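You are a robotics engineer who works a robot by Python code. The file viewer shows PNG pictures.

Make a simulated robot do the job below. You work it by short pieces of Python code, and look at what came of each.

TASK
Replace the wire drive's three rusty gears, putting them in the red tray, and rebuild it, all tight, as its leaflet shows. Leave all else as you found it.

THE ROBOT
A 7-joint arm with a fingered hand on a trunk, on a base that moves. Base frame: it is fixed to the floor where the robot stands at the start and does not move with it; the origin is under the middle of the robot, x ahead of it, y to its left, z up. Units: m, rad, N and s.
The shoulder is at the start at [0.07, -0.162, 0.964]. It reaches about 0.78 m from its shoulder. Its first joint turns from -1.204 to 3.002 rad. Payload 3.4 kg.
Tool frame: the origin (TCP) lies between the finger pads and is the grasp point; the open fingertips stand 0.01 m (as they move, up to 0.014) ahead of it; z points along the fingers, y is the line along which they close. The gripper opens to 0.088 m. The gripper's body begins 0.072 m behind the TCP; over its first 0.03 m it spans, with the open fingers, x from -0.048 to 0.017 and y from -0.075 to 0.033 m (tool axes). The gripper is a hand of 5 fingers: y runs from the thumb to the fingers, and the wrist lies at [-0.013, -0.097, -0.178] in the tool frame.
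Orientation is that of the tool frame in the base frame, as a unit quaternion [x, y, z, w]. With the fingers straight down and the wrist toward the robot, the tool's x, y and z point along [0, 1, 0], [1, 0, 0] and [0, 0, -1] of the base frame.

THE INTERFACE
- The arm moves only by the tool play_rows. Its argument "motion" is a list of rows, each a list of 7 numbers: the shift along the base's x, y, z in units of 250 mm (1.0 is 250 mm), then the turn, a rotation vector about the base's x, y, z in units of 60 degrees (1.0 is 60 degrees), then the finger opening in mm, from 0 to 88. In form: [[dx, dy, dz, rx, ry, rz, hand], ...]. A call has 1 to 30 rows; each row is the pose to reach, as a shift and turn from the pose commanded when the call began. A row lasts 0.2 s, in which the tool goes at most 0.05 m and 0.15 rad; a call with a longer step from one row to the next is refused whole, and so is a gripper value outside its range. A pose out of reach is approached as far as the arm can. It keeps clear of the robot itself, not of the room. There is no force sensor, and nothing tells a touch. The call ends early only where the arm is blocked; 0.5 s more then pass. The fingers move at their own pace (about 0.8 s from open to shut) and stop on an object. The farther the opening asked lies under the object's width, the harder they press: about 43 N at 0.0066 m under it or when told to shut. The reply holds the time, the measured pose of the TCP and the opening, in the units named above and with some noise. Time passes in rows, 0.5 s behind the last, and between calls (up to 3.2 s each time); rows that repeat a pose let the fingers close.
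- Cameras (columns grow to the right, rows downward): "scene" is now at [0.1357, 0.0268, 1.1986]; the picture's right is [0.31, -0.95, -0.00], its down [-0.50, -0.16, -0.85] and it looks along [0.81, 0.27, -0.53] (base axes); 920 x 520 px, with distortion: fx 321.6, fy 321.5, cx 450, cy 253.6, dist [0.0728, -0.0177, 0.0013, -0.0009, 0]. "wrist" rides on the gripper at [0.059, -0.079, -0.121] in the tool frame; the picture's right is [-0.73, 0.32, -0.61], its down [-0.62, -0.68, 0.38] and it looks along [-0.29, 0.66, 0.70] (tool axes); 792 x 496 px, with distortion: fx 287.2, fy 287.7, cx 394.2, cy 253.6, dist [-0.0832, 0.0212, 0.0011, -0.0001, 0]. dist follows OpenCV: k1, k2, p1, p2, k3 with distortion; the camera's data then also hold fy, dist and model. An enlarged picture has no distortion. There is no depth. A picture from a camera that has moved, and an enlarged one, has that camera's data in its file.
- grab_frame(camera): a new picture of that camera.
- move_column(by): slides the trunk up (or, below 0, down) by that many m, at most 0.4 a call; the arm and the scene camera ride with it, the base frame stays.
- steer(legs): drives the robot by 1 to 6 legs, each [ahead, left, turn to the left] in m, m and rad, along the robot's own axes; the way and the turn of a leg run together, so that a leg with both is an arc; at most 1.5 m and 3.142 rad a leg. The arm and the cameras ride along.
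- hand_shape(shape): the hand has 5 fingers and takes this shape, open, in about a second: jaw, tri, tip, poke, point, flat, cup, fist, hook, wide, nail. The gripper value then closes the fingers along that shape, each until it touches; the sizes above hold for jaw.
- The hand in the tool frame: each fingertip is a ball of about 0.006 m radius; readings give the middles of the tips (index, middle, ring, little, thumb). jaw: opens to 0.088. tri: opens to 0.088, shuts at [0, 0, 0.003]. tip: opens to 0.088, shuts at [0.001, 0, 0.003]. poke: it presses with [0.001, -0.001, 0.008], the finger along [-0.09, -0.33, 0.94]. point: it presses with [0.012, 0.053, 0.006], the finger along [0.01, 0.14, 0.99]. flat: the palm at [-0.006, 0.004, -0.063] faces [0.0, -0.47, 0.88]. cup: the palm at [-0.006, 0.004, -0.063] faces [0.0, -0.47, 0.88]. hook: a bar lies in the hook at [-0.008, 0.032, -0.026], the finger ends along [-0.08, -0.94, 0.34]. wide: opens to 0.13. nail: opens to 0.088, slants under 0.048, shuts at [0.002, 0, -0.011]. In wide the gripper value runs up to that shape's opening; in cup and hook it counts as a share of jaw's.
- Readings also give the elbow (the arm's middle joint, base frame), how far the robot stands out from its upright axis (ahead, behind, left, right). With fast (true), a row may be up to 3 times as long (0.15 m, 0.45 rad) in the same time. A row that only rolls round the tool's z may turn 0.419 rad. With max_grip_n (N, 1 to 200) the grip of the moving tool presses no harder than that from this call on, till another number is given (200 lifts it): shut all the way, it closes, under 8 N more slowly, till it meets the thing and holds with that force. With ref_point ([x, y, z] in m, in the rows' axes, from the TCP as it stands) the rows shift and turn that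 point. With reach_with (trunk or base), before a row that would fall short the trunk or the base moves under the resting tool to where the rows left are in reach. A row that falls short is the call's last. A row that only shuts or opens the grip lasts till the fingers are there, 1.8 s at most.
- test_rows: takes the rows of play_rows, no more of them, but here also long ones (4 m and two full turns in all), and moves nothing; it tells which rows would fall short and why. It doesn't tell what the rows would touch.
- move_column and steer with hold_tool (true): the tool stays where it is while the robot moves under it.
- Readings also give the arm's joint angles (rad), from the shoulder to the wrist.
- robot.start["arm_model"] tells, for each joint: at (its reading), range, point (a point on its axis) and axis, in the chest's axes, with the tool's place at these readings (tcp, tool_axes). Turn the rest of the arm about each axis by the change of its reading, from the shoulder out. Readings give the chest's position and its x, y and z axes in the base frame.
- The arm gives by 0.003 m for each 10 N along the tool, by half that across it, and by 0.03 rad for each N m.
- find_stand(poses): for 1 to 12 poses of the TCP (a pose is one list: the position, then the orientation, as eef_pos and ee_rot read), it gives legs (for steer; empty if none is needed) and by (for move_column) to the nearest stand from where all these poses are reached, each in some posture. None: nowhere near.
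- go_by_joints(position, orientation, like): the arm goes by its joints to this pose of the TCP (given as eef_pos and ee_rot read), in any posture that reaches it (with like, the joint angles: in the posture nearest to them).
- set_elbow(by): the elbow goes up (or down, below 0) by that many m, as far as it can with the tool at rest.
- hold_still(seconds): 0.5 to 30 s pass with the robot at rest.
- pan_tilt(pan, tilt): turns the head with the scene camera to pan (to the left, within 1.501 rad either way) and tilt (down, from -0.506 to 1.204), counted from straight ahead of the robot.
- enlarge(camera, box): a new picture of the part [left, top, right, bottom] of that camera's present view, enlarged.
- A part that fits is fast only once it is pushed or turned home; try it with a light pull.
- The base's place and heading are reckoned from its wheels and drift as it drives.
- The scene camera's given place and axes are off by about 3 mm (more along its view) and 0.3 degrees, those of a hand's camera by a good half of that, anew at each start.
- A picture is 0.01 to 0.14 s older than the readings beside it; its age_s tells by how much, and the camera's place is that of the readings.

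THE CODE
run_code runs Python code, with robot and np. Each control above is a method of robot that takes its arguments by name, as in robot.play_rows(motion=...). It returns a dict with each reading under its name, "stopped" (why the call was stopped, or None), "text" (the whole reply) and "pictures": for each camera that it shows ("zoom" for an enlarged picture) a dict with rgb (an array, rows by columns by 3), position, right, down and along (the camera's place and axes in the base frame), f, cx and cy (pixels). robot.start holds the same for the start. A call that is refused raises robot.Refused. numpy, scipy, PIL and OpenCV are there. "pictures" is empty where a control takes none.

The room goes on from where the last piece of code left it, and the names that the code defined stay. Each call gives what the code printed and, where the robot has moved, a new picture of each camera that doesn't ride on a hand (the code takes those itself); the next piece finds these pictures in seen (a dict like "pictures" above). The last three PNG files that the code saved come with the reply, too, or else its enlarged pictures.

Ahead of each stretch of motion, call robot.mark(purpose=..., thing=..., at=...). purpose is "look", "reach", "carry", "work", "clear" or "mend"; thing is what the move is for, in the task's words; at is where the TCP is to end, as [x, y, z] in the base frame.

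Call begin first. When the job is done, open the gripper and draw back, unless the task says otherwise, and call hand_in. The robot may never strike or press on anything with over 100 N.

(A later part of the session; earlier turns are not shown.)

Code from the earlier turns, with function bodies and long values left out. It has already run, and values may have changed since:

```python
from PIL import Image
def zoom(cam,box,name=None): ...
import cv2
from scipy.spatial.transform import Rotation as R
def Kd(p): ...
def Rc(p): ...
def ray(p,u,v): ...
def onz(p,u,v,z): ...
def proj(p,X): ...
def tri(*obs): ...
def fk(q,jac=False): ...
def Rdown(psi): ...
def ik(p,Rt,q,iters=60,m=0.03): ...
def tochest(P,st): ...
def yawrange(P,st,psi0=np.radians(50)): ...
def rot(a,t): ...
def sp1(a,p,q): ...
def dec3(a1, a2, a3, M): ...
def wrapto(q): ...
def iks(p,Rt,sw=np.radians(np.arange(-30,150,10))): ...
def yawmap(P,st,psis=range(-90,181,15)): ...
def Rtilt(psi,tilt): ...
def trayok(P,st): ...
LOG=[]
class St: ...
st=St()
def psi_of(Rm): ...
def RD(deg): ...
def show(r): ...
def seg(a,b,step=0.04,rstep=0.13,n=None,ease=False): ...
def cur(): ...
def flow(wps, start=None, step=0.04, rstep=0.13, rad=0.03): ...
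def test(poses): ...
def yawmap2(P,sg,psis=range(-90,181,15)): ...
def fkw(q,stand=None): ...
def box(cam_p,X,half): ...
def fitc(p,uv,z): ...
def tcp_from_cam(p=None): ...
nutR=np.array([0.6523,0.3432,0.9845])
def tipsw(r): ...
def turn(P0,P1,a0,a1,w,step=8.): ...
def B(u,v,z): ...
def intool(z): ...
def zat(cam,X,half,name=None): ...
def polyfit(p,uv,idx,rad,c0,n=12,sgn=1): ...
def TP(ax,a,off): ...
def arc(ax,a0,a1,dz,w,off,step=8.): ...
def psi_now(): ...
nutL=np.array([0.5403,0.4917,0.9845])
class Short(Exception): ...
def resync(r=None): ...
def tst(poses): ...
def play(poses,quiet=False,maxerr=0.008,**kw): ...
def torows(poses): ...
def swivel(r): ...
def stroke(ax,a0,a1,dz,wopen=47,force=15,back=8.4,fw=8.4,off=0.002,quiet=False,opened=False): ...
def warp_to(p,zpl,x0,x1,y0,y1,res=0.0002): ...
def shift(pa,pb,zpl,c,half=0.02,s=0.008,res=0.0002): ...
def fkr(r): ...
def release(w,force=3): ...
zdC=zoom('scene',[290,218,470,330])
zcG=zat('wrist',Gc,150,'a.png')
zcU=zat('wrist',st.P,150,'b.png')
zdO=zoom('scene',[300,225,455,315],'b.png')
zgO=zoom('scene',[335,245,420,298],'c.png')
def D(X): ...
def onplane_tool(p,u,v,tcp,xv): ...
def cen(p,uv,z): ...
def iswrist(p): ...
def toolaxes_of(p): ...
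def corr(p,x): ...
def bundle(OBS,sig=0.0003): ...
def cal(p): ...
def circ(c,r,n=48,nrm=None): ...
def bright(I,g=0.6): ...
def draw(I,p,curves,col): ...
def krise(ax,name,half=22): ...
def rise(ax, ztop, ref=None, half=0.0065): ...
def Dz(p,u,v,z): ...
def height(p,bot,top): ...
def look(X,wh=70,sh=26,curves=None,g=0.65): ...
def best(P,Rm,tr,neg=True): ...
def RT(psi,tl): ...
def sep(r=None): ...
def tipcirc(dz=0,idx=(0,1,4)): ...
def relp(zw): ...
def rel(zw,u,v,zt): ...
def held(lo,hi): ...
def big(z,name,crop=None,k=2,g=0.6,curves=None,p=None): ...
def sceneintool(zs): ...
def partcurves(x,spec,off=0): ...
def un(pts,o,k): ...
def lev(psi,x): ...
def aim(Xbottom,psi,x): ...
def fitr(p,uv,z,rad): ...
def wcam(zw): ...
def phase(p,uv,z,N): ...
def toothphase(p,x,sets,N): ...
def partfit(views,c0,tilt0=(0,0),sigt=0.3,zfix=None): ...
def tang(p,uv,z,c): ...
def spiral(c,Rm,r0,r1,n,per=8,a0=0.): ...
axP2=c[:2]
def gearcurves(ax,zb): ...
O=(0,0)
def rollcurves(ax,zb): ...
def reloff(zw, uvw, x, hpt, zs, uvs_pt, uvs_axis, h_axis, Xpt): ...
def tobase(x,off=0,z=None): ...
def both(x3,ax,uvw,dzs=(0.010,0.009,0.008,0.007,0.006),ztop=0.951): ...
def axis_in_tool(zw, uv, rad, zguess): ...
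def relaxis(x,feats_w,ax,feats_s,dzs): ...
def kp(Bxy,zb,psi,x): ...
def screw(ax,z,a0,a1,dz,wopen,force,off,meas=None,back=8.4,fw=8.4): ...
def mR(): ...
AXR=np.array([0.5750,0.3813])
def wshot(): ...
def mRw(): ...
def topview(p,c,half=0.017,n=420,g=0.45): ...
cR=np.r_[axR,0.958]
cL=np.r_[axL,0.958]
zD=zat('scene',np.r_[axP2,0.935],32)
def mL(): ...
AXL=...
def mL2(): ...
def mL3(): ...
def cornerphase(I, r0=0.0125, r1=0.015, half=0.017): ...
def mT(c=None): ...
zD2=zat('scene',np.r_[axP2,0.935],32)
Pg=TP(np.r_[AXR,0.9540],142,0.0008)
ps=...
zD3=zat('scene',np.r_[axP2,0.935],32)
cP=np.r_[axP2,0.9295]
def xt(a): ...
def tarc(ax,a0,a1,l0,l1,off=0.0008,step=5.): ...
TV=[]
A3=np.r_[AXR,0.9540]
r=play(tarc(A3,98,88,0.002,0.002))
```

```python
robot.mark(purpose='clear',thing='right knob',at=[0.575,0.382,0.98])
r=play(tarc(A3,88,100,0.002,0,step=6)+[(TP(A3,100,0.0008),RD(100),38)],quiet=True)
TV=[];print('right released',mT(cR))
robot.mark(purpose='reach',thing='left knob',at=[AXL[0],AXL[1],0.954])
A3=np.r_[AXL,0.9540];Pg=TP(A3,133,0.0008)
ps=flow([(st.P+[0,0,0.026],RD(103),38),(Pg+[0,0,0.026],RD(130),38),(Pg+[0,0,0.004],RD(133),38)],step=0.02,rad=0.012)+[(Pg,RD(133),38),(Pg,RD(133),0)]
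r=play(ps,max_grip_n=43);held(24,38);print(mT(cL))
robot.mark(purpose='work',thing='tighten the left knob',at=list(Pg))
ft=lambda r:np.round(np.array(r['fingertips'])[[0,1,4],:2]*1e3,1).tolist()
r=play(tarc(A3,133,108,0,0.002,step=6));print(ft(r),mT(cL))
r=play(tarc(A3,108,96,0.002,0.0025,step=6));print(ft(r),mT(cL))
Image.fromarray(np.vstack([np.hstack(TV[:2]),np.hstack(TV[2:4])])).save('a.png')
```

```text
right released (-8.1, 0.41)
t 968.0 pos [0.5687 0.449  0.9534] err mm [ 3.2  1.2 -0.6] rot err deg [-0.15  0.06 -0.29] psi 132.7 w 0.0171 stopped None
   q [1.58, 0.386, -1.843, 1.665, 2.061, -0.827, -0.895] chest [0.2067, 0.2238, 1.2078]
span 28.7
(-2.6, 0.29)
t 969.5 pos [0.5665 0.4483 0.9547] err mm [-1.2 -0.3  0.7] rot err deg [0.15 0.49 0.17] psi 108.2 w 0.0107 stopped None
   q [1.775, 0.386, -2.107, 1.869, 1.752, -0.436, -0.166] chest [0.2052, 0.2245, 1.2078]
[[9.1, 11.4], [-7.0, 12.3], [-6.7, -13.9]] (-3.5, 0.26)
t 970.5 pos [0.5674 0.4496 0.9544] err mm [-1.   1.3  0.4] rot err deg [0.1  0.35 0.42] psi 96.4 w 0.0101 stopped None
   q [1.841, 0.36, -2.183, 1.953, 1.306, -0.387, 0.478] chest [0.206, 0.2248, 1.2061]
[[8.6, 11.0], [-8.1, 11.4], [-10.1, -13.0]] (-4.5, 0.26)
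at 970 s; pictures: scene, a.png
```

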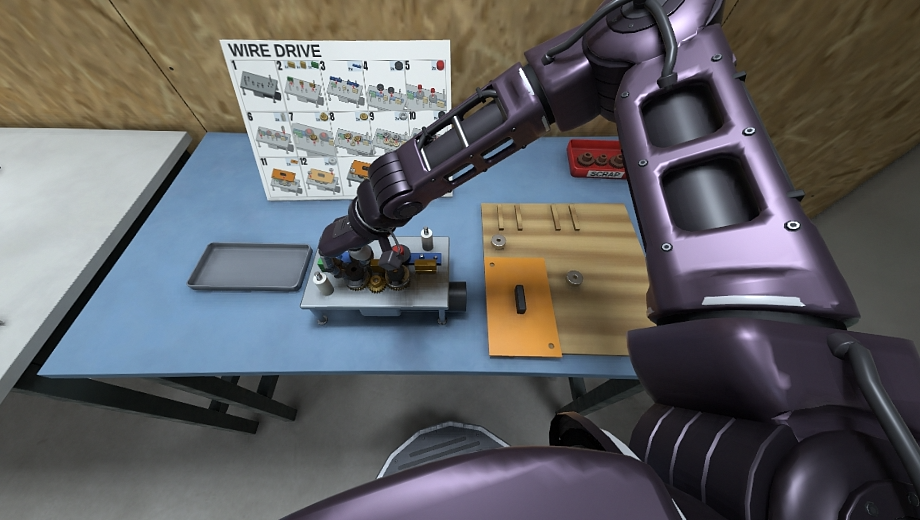

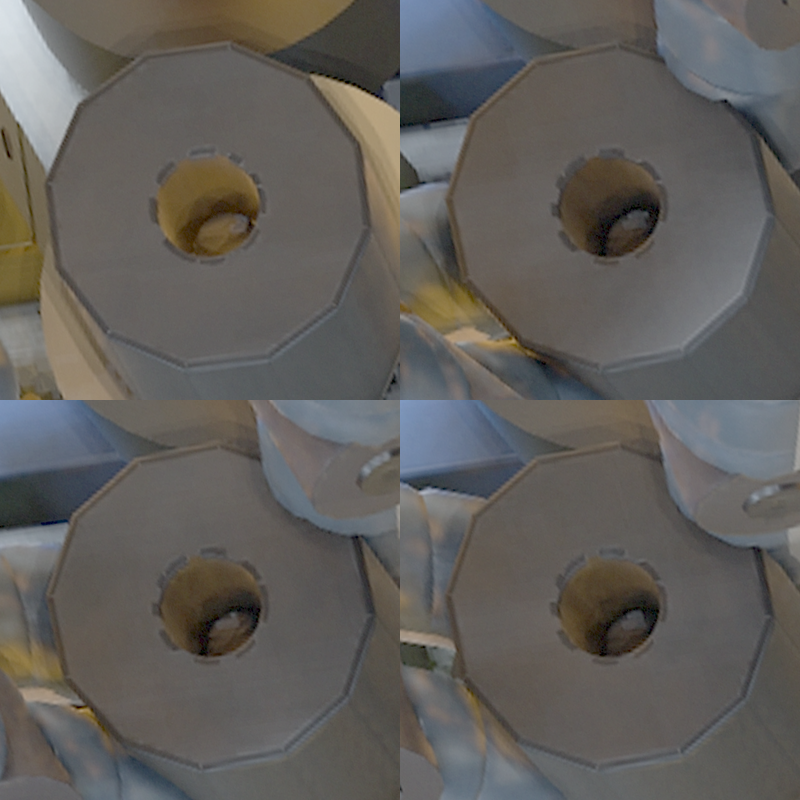

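```python
r=play(tarc(A3,96,84,0.0025,0.004,step=6));print(ft(r),mT(cL))
Image.fromarray(np.hstack(TV[-2:])).save('a.png')
```

```text
t 971.3 pos [0.567  0.4497 0.9539] err mm [-3.1  2.1 -0.1] rot err deg [0.48 0.32 0.73] psi 84.7 w 0.0101 stopped None
   q [1.751, 0.407, -2.066, 2.026, 0.997, -0.595, 0.876] chest [0.2055, 0.225, 1.2061]
[[8.6, 11.0], [-8.1, 11.4], [-12.0, -11.5]] (-6.2, 0.24)
at 971 s; pictures: scene, a.png
```

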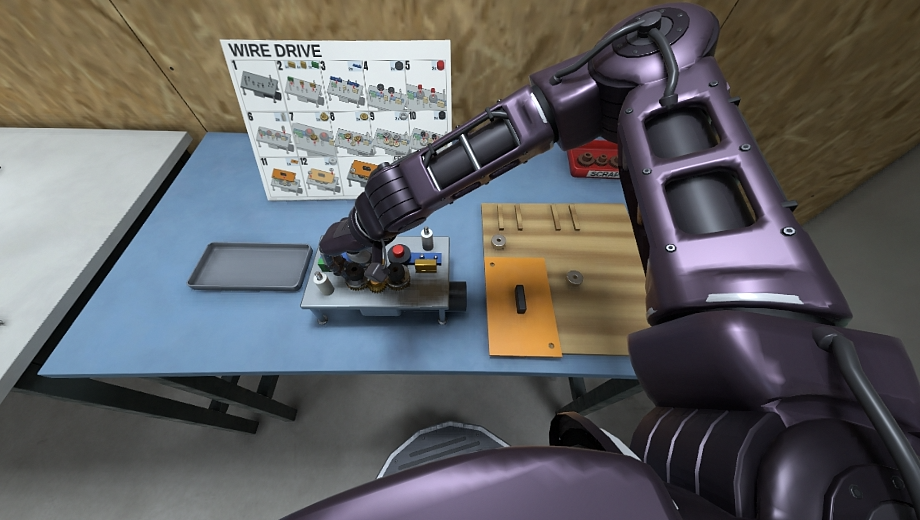

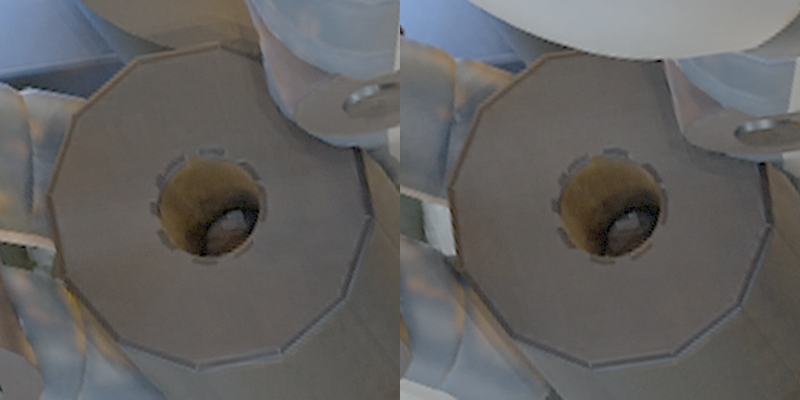

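```python
zC=zat('scene',[0.5927,0.166,0.865],58);big(zC,'a.png',k=1.5,g=0.7)
big(zcG,'b.png',k=1.3,g=0.7);big(zcU,'c.png',k=1.3,g=0.7)
```

```text
at 971 s; pictures: a.png, b.png, c.png
```

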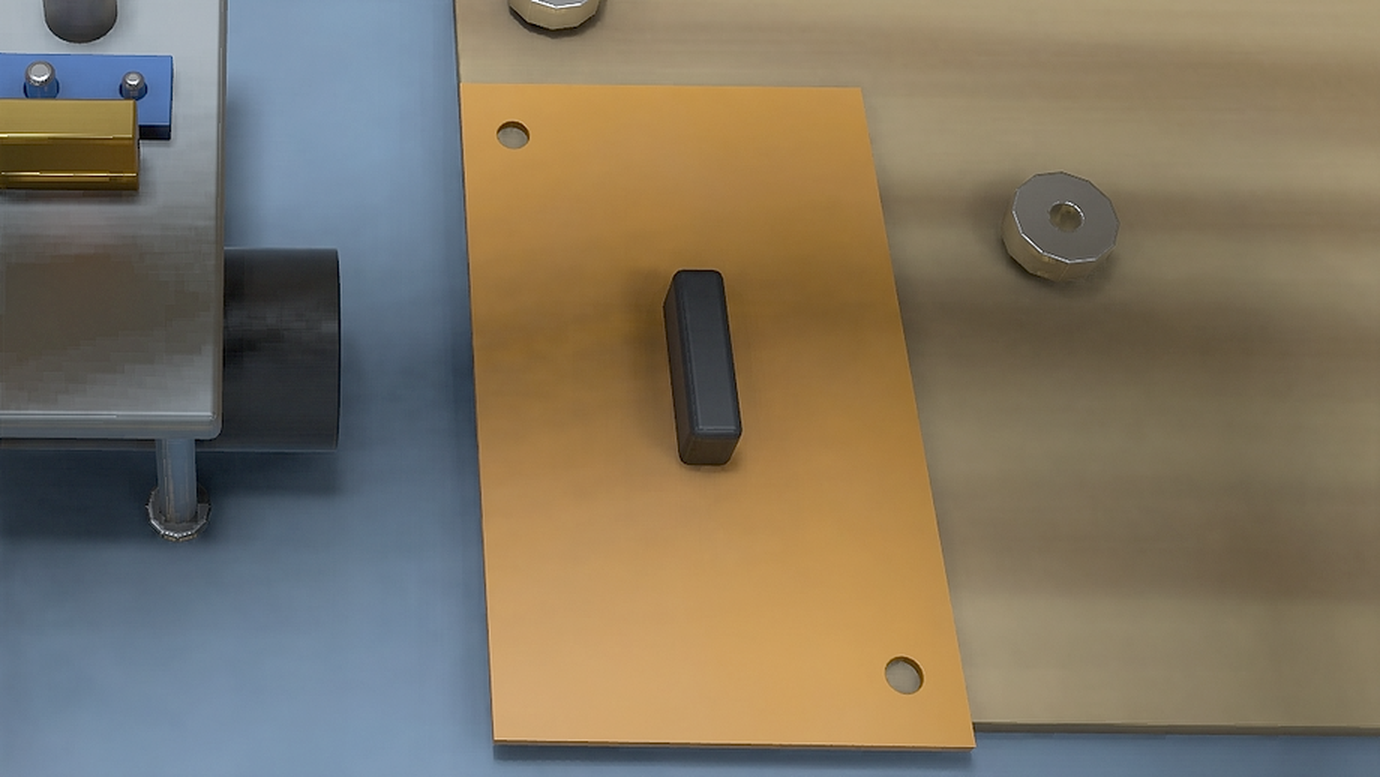

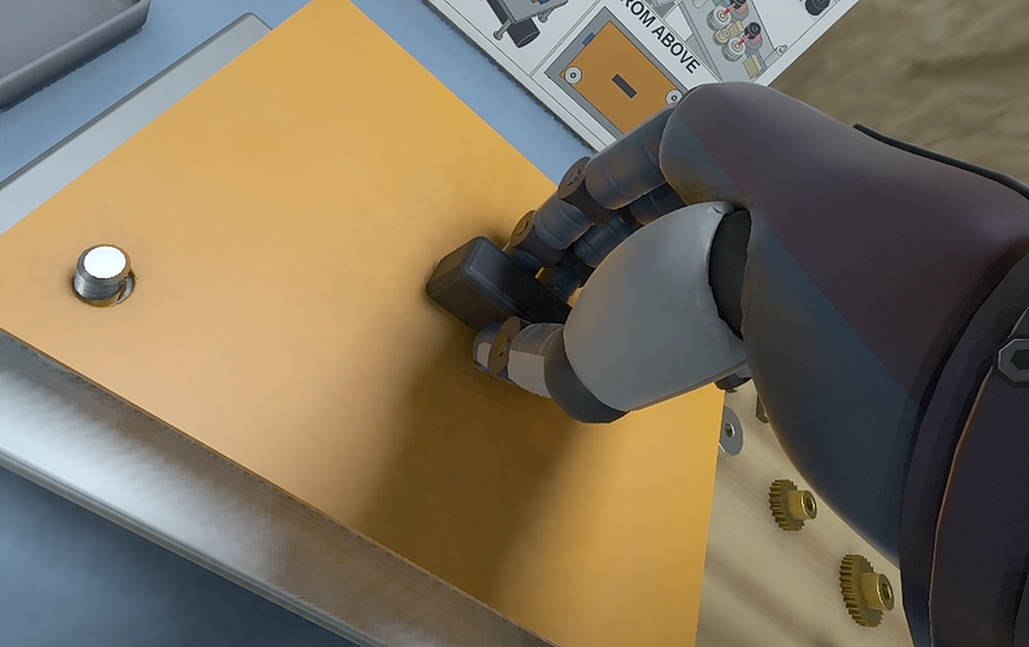

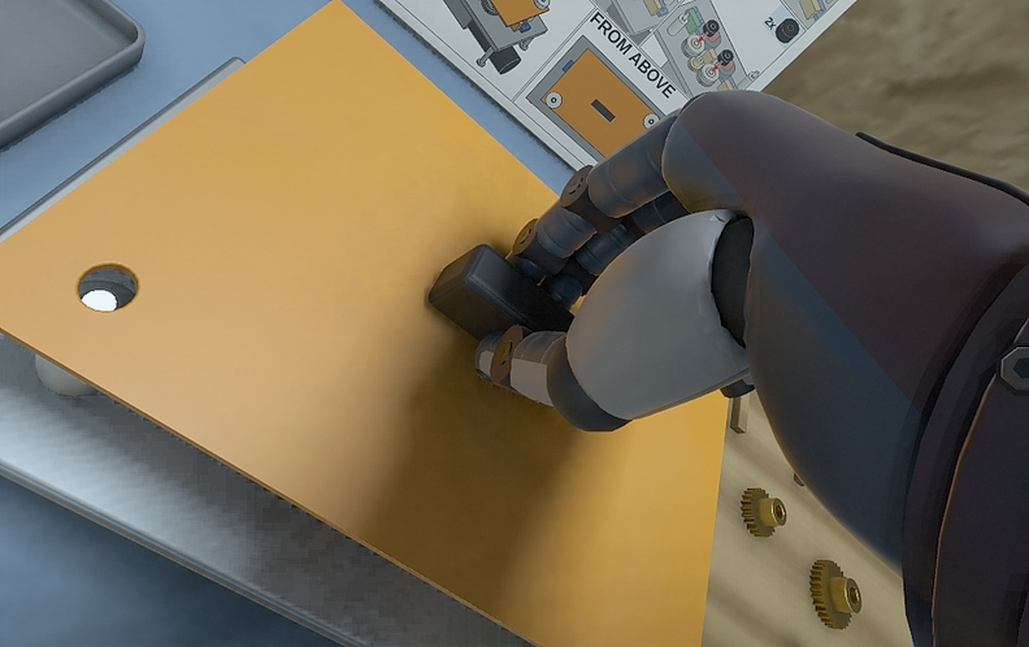

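```python
pz=cal(zC)
H=[onz(pz,*p_,0.861) for p_ in un([(513,134),(904,675)],O,1.5)];Cn=[onz(pz,*p_,0.861) for p_ in un([(460,83),(861,88),(975,746),(494,740)],O,1.5)]
Hc=(H[0]+H[1])/2;print(H,np.linalg.norm(H[0]-H[1]),Hc,np.mean(Cn,0))
nL=np.array(nutL[:2]);nR=np.array(nutR[:2]);print('studs',np.linalg.norm(nR-nL),np.degrees(np.arctan2(*(nR-nL)[::-1])),'holes dir',np.degrees(np.arctan2(*(H[0]-H[1])[1::-1])))
print('edges',np.degrees(np.arctan2(*(Cn[0]-Cn[3])[1::-1])),np.degrees(np.arctan2(*(Cn[1]-Cn[2])[1::-1])),np.linalg.norm(Cn[0]-Cn[3]),np.linalg.norm(Cn[0]-Cn[1]))
print('handle',np.mean([onz(pz,*p_,0.881) for p_ in un([(675,270),(722,270),(741,432),(690,432)],O,1.5)],0))
robot.mark(purpose='clear',thing='left knob',at=[0.566,0.448,1.0])
r=play(tarc(A3,84,98,0.004,0,step=7)+[(TP(A3,98,0.0008),RD(98),38)],quiet=True)
TV=[];print('left released',mT(cL))
psC=90+np.degrees(np.arctan2(*(Cn[0]+Cn[1]-Cn[2]-Cn[3])[1::-1]));print(psC)
Pk=np.r_[Hc[:2],0.875]
robot.mark(purpose='reach',thing="cover's handle",at=list(Pk))
ps=flow([(np.r_[st.P[:2],1.012],RD(98),38),(np.array([0.582,0.27,1.0]),RD(psC),34),(Pk+[0,0,0.075],RD(psC),32),(Pk+[0,0,0.026],RD(psC),32)],step=0.04,rad=0.03)
r=play(ps)
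zw=zat('wrist',Pk+[0,0,0],90)
Pt,Rt=tcp_from_cam();zt=Pt[2]-0.881
rect=lambda a,b,z:np.array([[a,b,z],[-a,b,z],[-a,-b,z],[a,-b,z],[a,b,z]])
big(zw,'a.png',k=1.4,g=0.6,curves=[rect(0.025,0.006,zt),rect(0.025,0.006,zt+0.02)],p=relp(zw))
zD4=zat('scene',np.r_[axP2,0.945],45);big(zD4,'b.png',k=1.4,g=0.7)
print(Pt)
```

```text
[array([0.6693, 0.2196, 0.861 ]), array([0.5213, 0.1094, 0.861 ])] 0.1845281802197096 [0.5953 0.1645 0.861 ] [0.5953 0.1644 0.861 ]
studs 0.18600067204179668 -52.97608181248365 holes dir 36.65722587745149
edges 7.376356385211658 7.271373565362424 0.19701237841006763 0.12043720436285175
handle [0.596  0.1646 0.881 ]
left released (-5.6, 0.33)
97.32390400215905
t 976.6 pos [0.5941 0.164  0.9045] err mm [-1.2 -0.5  3.5] rot err deg [ 0.01 -0.11  0.13] psi 97.5 w 0.0327 stopped None
   q [1.707, 1.391, -2.217, 2.197, 1.737, -0.602, -0.752] chest [0.205, 0.2223, 1.2034]
[0.595  0.1635 0.9048]
at 977 s; pictures: scene, a.png, b.png
```

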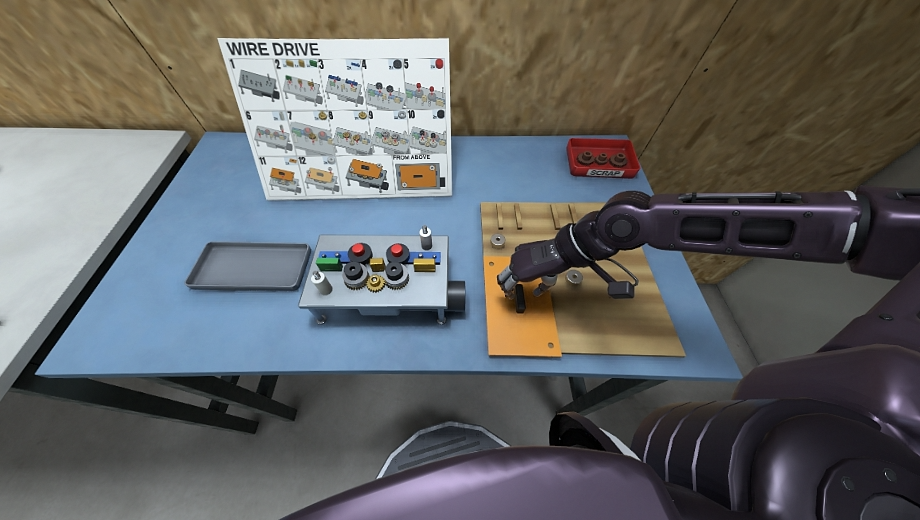

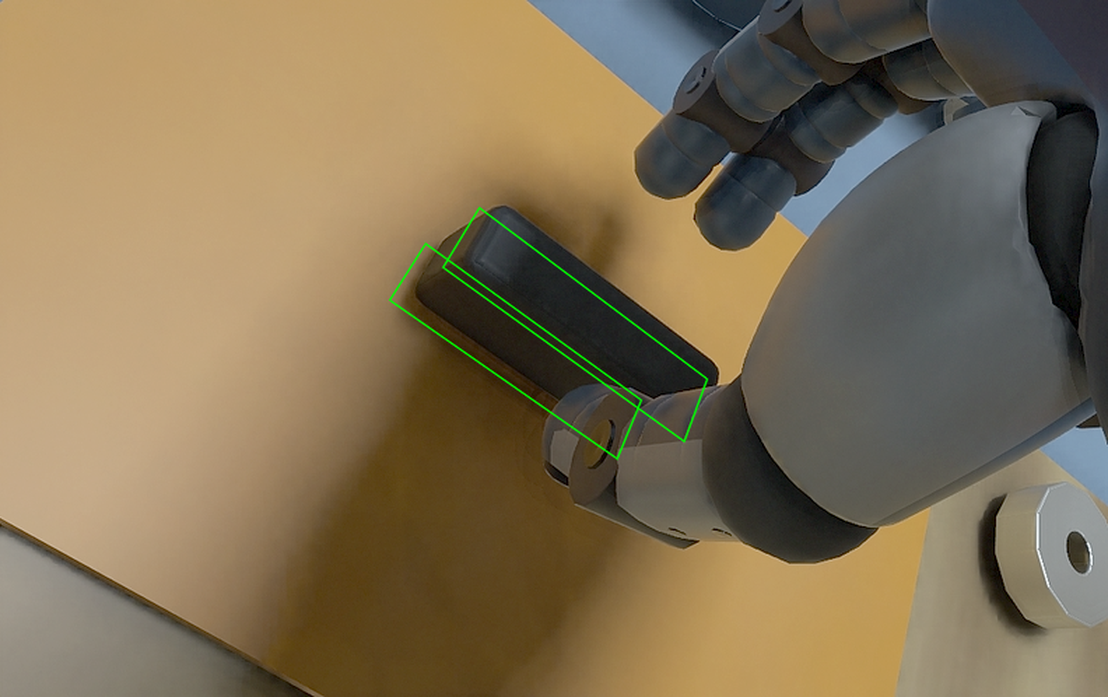

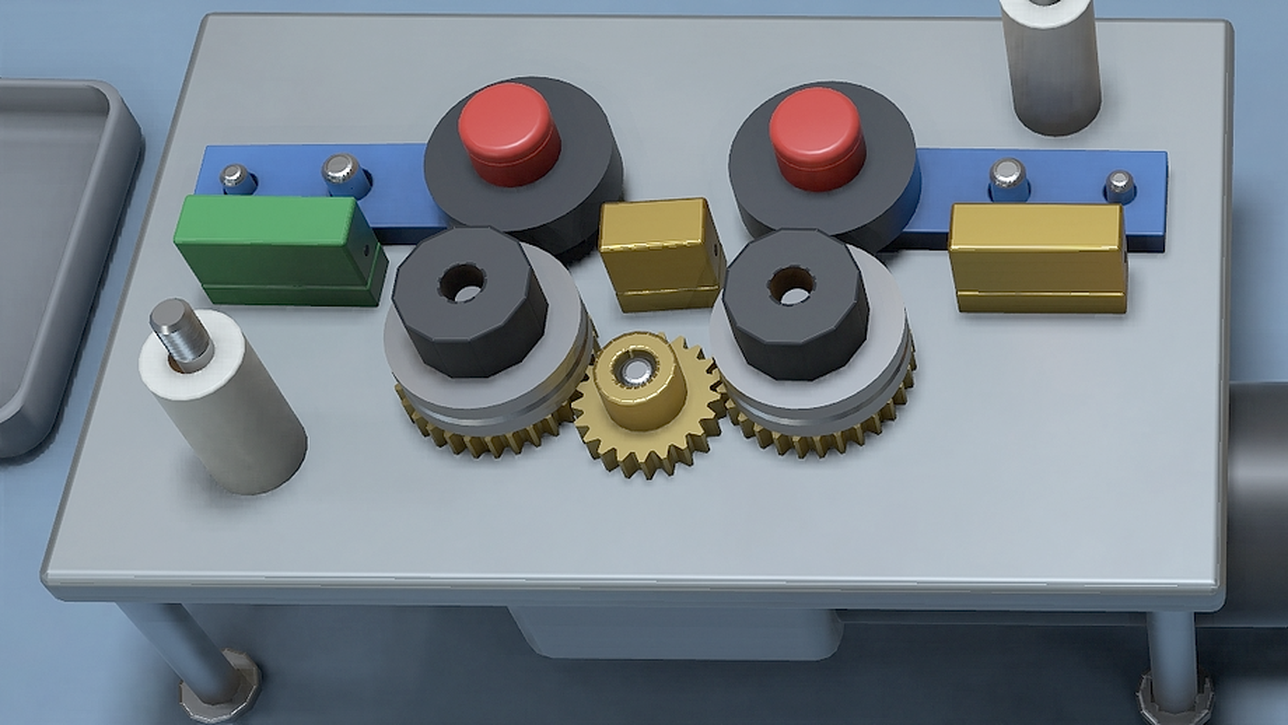

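```python
zN=zat('scene',np.r_[0.585,0.415,0.94],52)
def warp_to(p,ref,z=0.94):
    H,W_=ref['rgb'].shape[:2];pr=cal(ref);pts=np.array([[100,100],[W_-100,100],[W_-100,H-100],[100,H-100]],np.float32)
    X=np.array([onz(pr,u,v,z) for u,v in pts]);M=cv2.getPerspectiveTransform(proj(cal(p),X).astype(np.float32),pts)
    return cv2.warpPerspective(p['rgb'],M,(W_,H),flags=cv2.INTER_CUBIC)
Image.fromarray(np.vstack([bright(zdO['rgb'],0.7),bright(warp_to(zN,zdO),0.7)])).resize((1288,1450),Image.LANCZOS).save('a.png')
zl=zoom('scene',[235,110,455,200]);big(zl,'b.png',k=1.6,g=0.9)
```

```text
at 977 s; pictures: a.png, b.png
```

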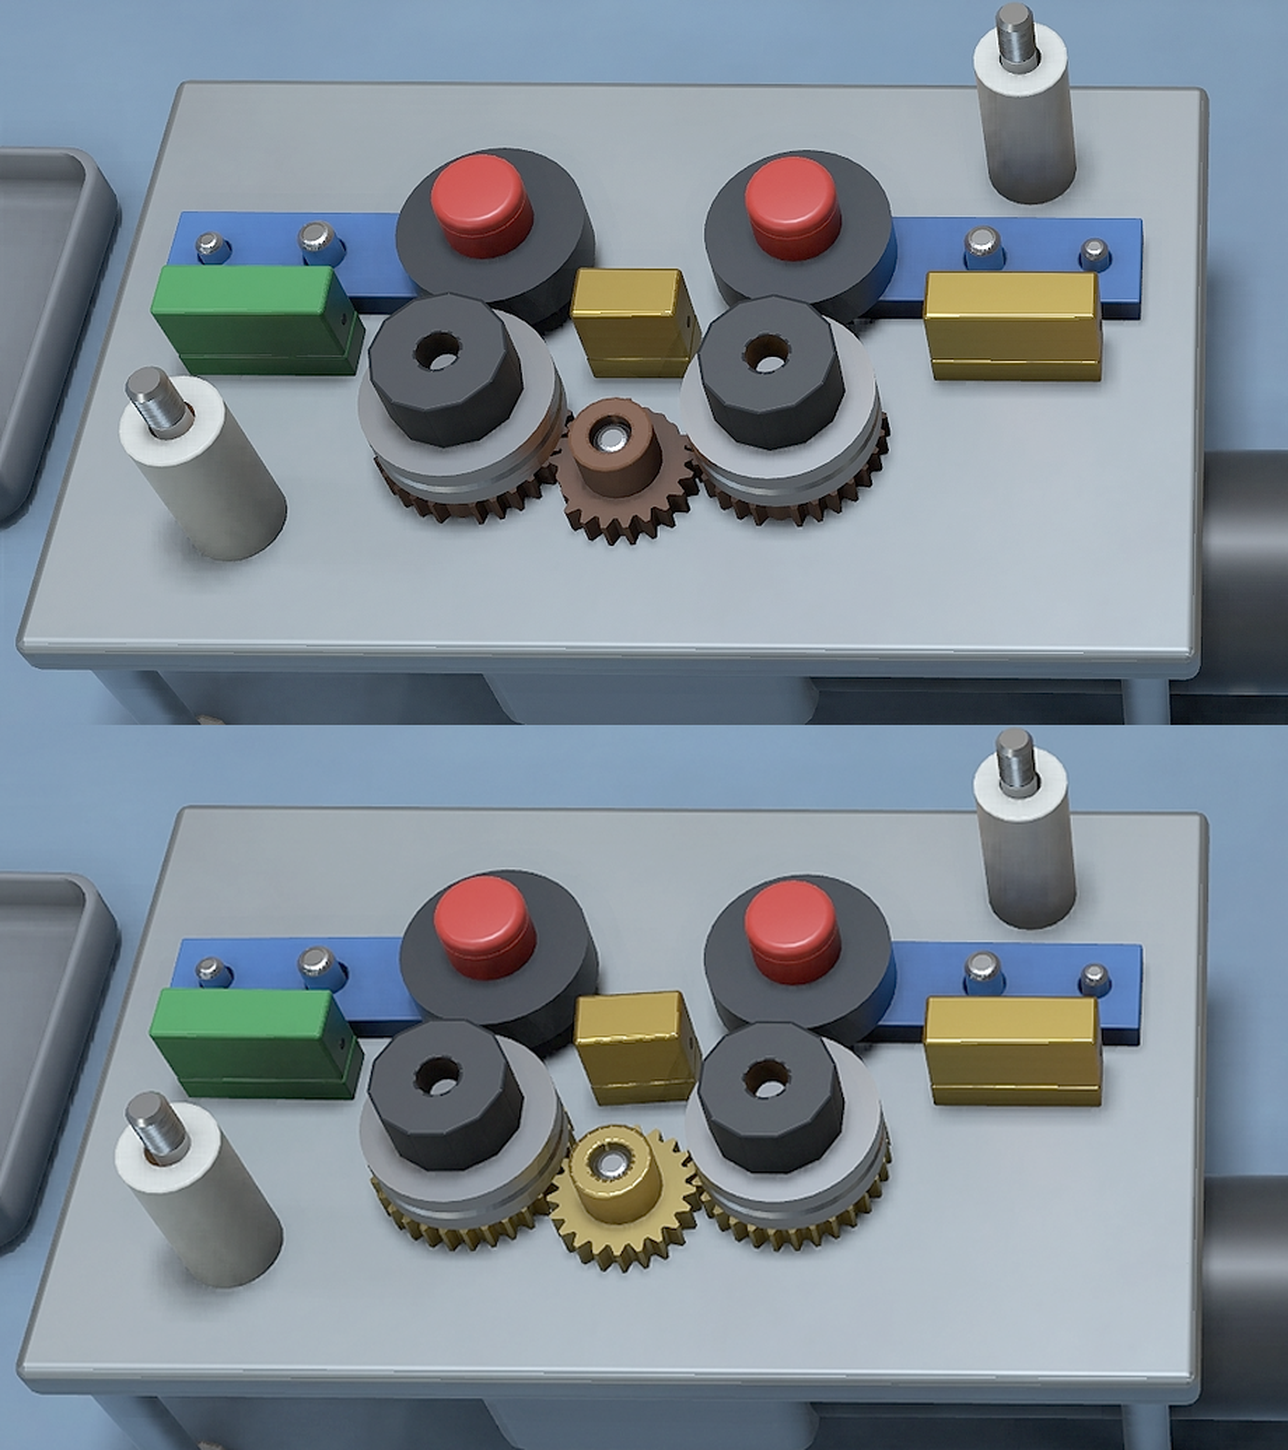

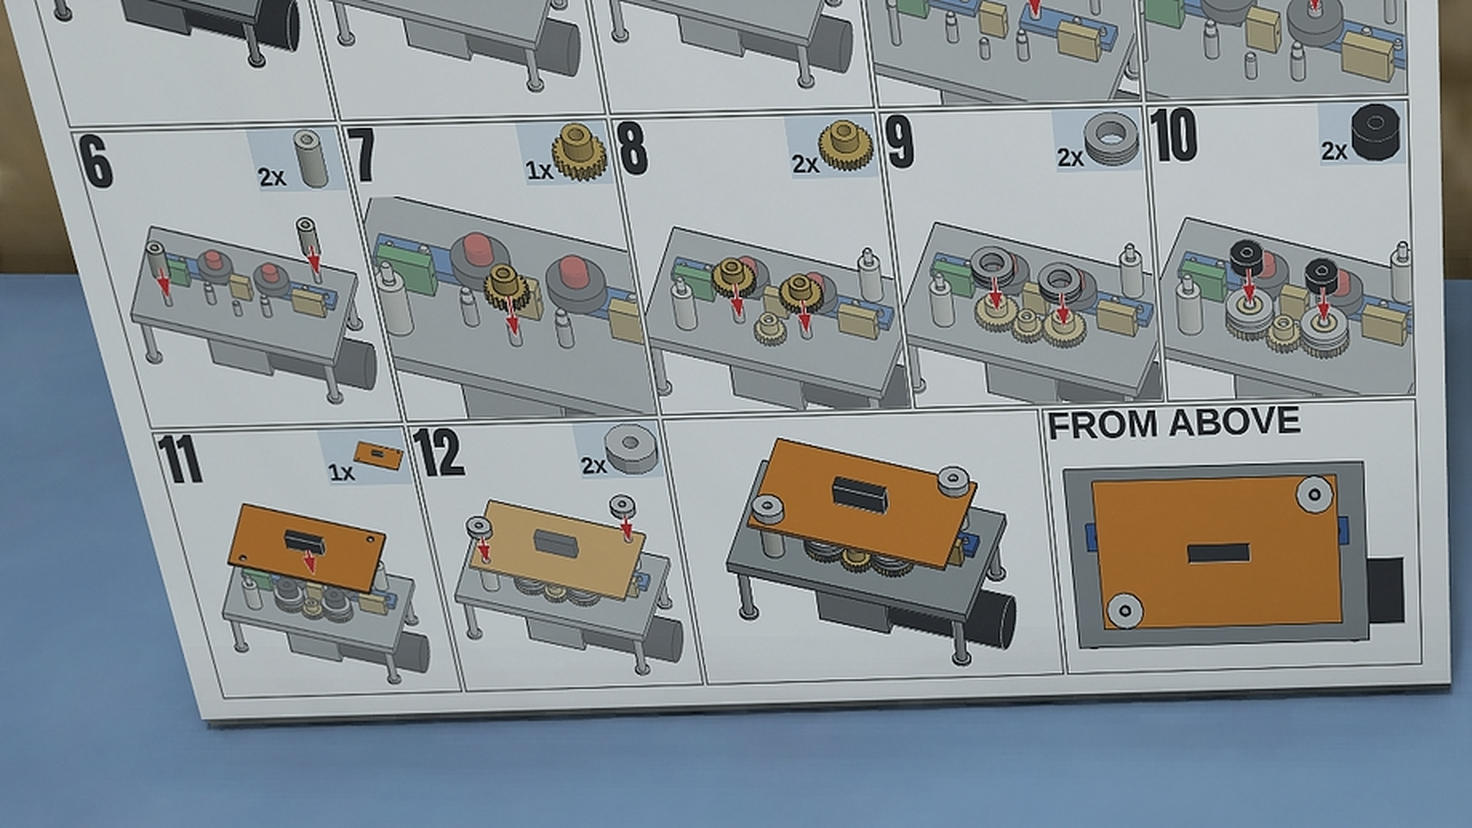

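```python
cG=np.r_[0.5925,0.4165,0.9475]
zg=zat('scene',cG,16)
Image.fromarray(np.hstack([topview(zgO,cG,half=0.02,n=600,g=0.7),topview(zg,cG,half=0.02,n=600,g=0.7)])).save('a.png')
zl=zoom('scene',[228,58,330,116]);big(zl,'b.png',k=1.5,g=1.0)
```

```text
at 977 s; pictures: a.png, b.png
```

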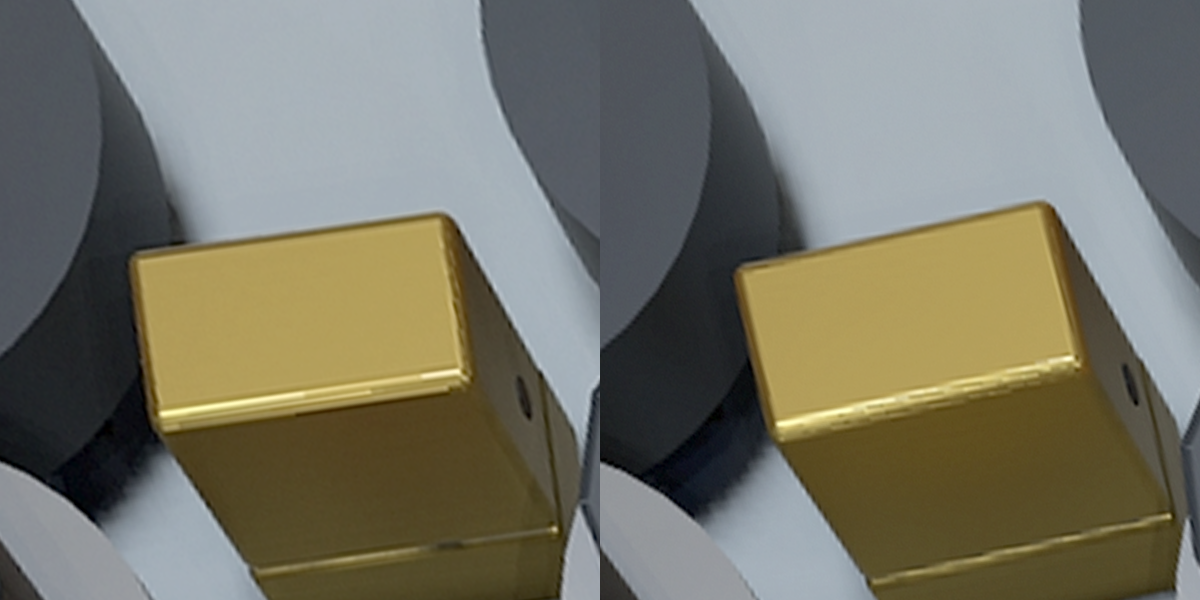

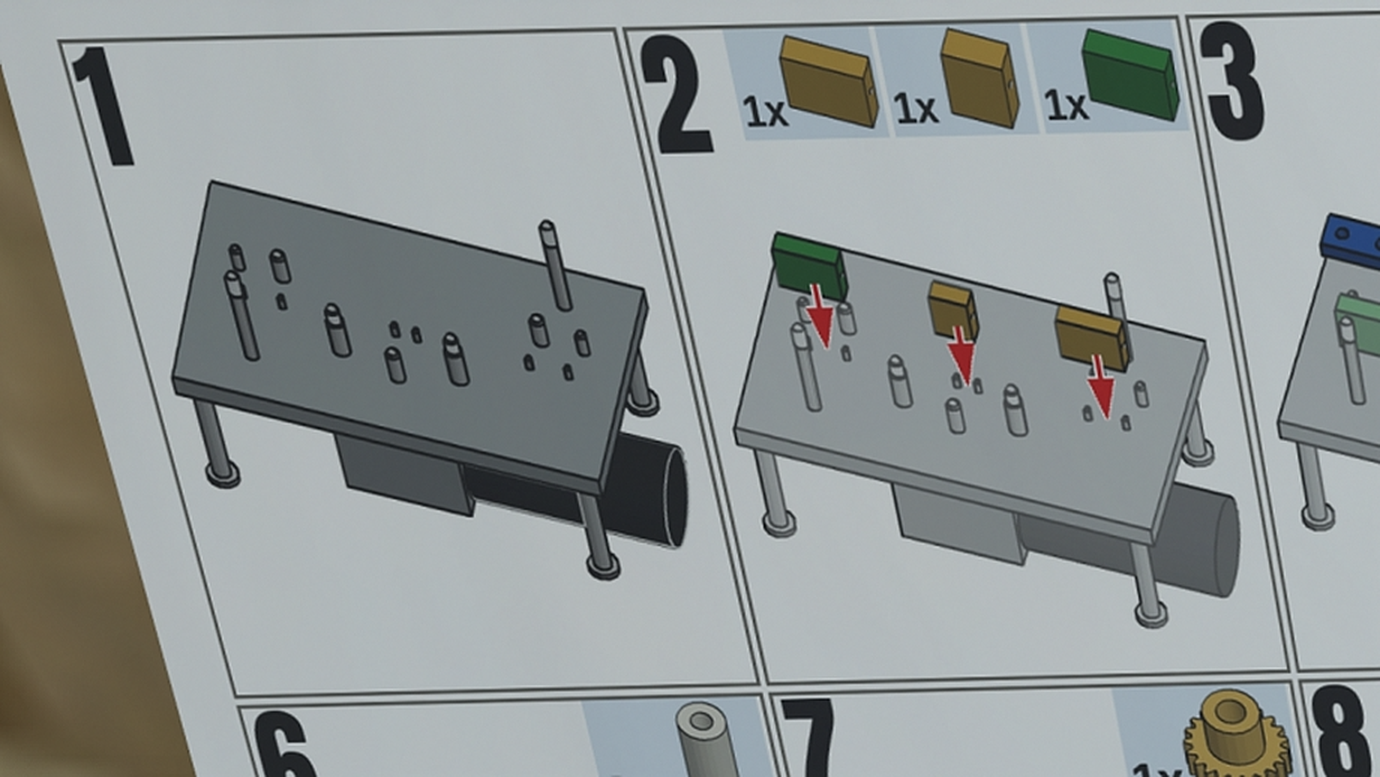

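```python
Pg=Pk+[0.0012,0.0012,-0.0015]
r=play([(Pg+[0,0,0.012],RD(psC),30),(Pg+[0,0,0.003],RD(psC),28),(Pg,RD(psC),28)])
zw=zat('wrist',Pg+[0,0,0],90)
Pt,Rt=tcp_from_cam();zt=Pt[2]-0.881
big(zw,'a.png',k=1.4,g=0.6,curves=[rect(0.025,0.006,zt),rect(0.025,0.006,zt+0.02)],p=relp(zw));print(Pt)
```

```text
t 977.6 pos [0.5979 0.1663 0.8761] err mm [1.4 0.6 2.6] rot err deg [ 0.01 -0.11  0.13] psi 97.5 w 0.0265 stopped None
   q [1.56, 1.344, -2.161, 2.138, 1.714, -0.529, -0.782] chest [0.2051, 0.2223, 1.2033]
[0.5986 0.1665 0.8753]
at 978 s; pictures: scene, a.png
```

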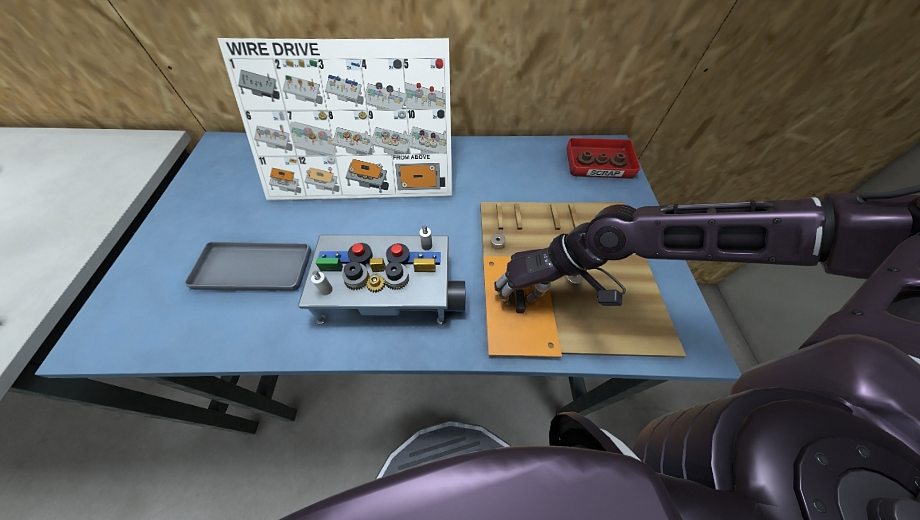

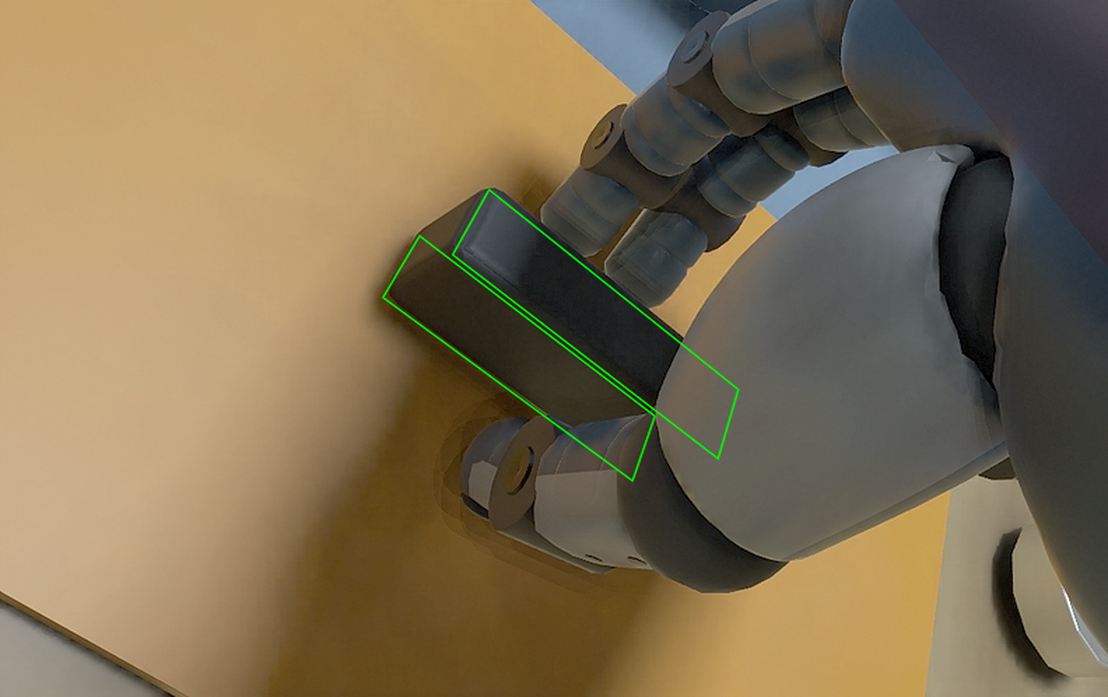

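```python
r=play([(Pg,RD(psC),0)],max_grip_n=20);print(ft(r))
if held(14,28):
    Gm=np.r_[(nL+nR)/2,0.982]
    robot.mark(purpose='carry',thing='cover onto the two studs',at=list(Gm))
    w0=(Pg+[0,0,0.016],RD(psC),0)
    ps=[(Pg+[0,0,0.003],RD(psC),0),(Pg+[0,0,0.008],RD(psC),0),w0]
    Pab=np.r_[Gm[:2]+[-0.0003,0.0003],1.005]
    ps+=flow([(np.array([0.596,0.175,1.0]),RD(88),0),(np.array([0.596,0.30,1.025]),RD(48),0),(Pab+[0,0,0.018],RD(8.2),0),(Pab+[0,0,0.003],RD(8.2),0)],start=w0,step=0.03,rstep=0.11,rad=0.04)+[(Pab,RD(8.2),0)]
    print(len(ps));r=play(ps);held(14,28);print(ft(r))
    zwL=zat('wrist',np.r_[nL,0.985],60);big(zwL,'a.png',k=1.4,g=0.7)
    zsR=zat('scene',np.r_[nR,0.985],14);big(zsR,'b.png',k=1.2,g=0.7)
    print(tcp_from_cam()[0],st.P)
```

```text
t 979.0 pos [0.5959 0.1672 0.8747] err mm [-0.6  1.5  1.2] rot err deg [ 0.01 -0.11  0.24] psi 97.6 w 0.0113 stopped None
   q [1.559, 1.344, -2.161, 2.138, 1.714, -0.527, -0.782] chest [0.2051, 0.2222, 1.2032]
[[7.5, 11.2], [-7.2, 11.3], [-0.5, -11.1]]
span 22.4
21
t 984.5 pos [0.5985 0.418  1.0053] err mm [2.5 0.2 0.3] rot err deg [0.05 0.41 0.15] psi 8.4 w 0.0085 stopped None
   q [2.019, 0.143, -2.107, 2.1, 1.185, -1.326, 2.274] chest [0.2077, 0.2232, 1.2051]
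span 21.1
[[6.6, 10.2], [-8.1, 11.2], [-1.1, -10.4]]
[0.5973 0.4155 1.0052] [0.596  0.4178 1.005 ]
at 985 s; pictures: scene, a.png, b.png
```

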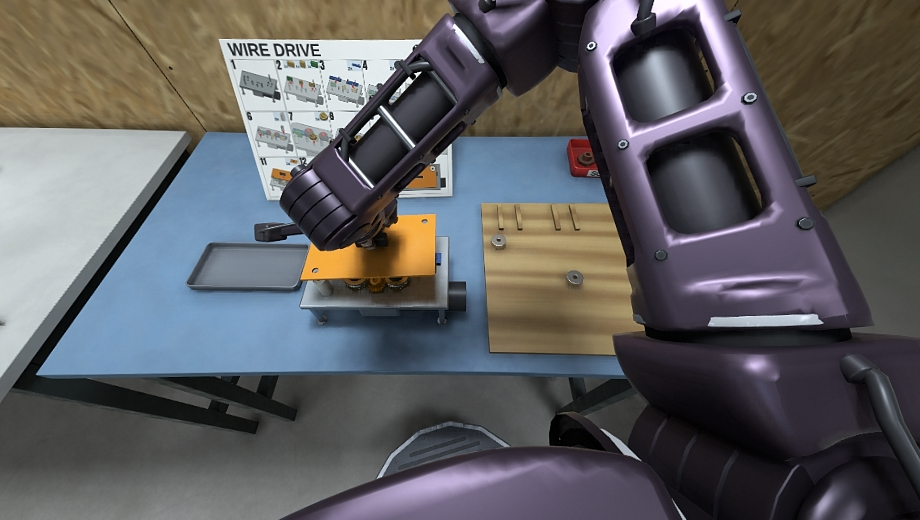

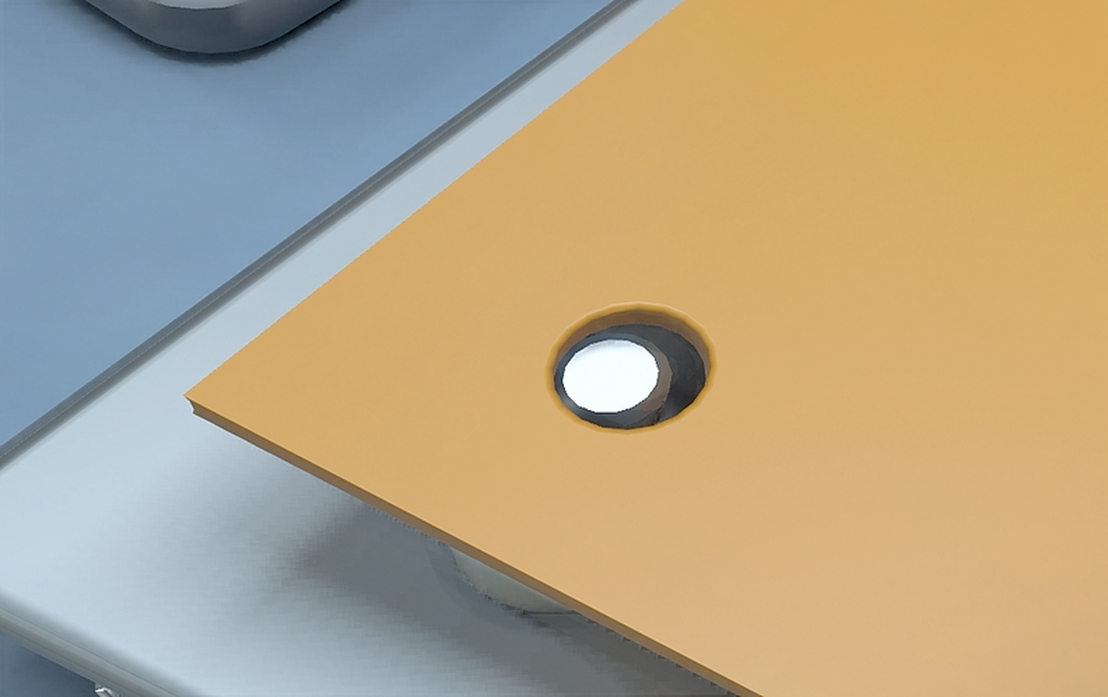

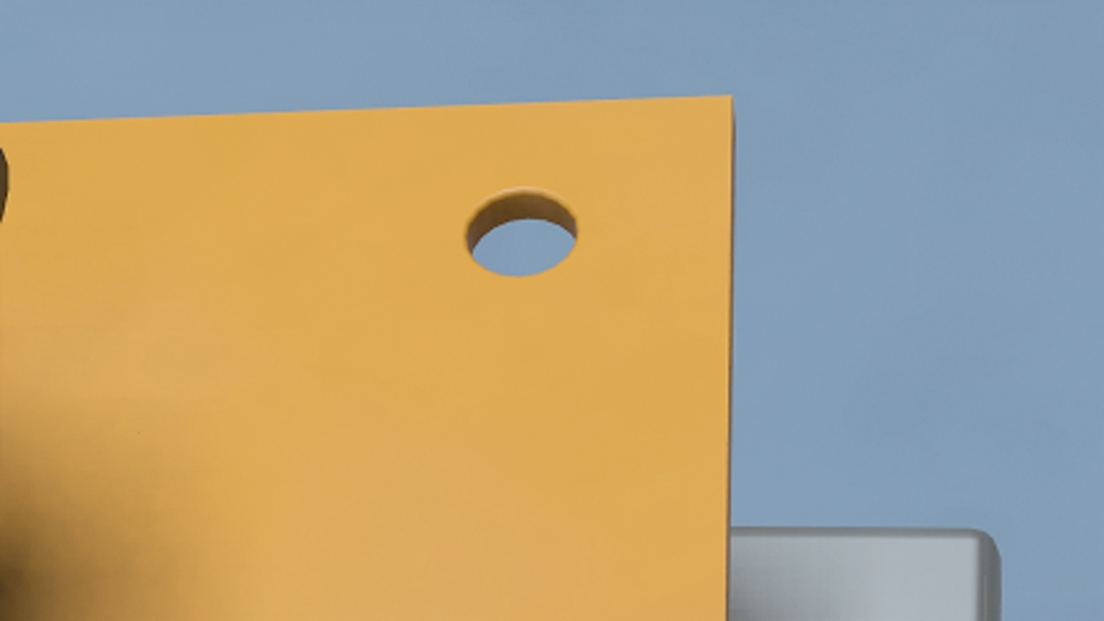

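```python
zs=zat('scene',np.r_[Gm[:2],0.985],44);big(zs,'a.png',k=1.5,g=0.8)
big(zdC,'b.png',k=1.5,g=0.8)
print(zs['position'],zdC['position'])
```

```text
[0.3226 0.2538 1.406 ] [0.3221 0.2512 1.4078]
at 985 s; pictures: a.png, b.png
```

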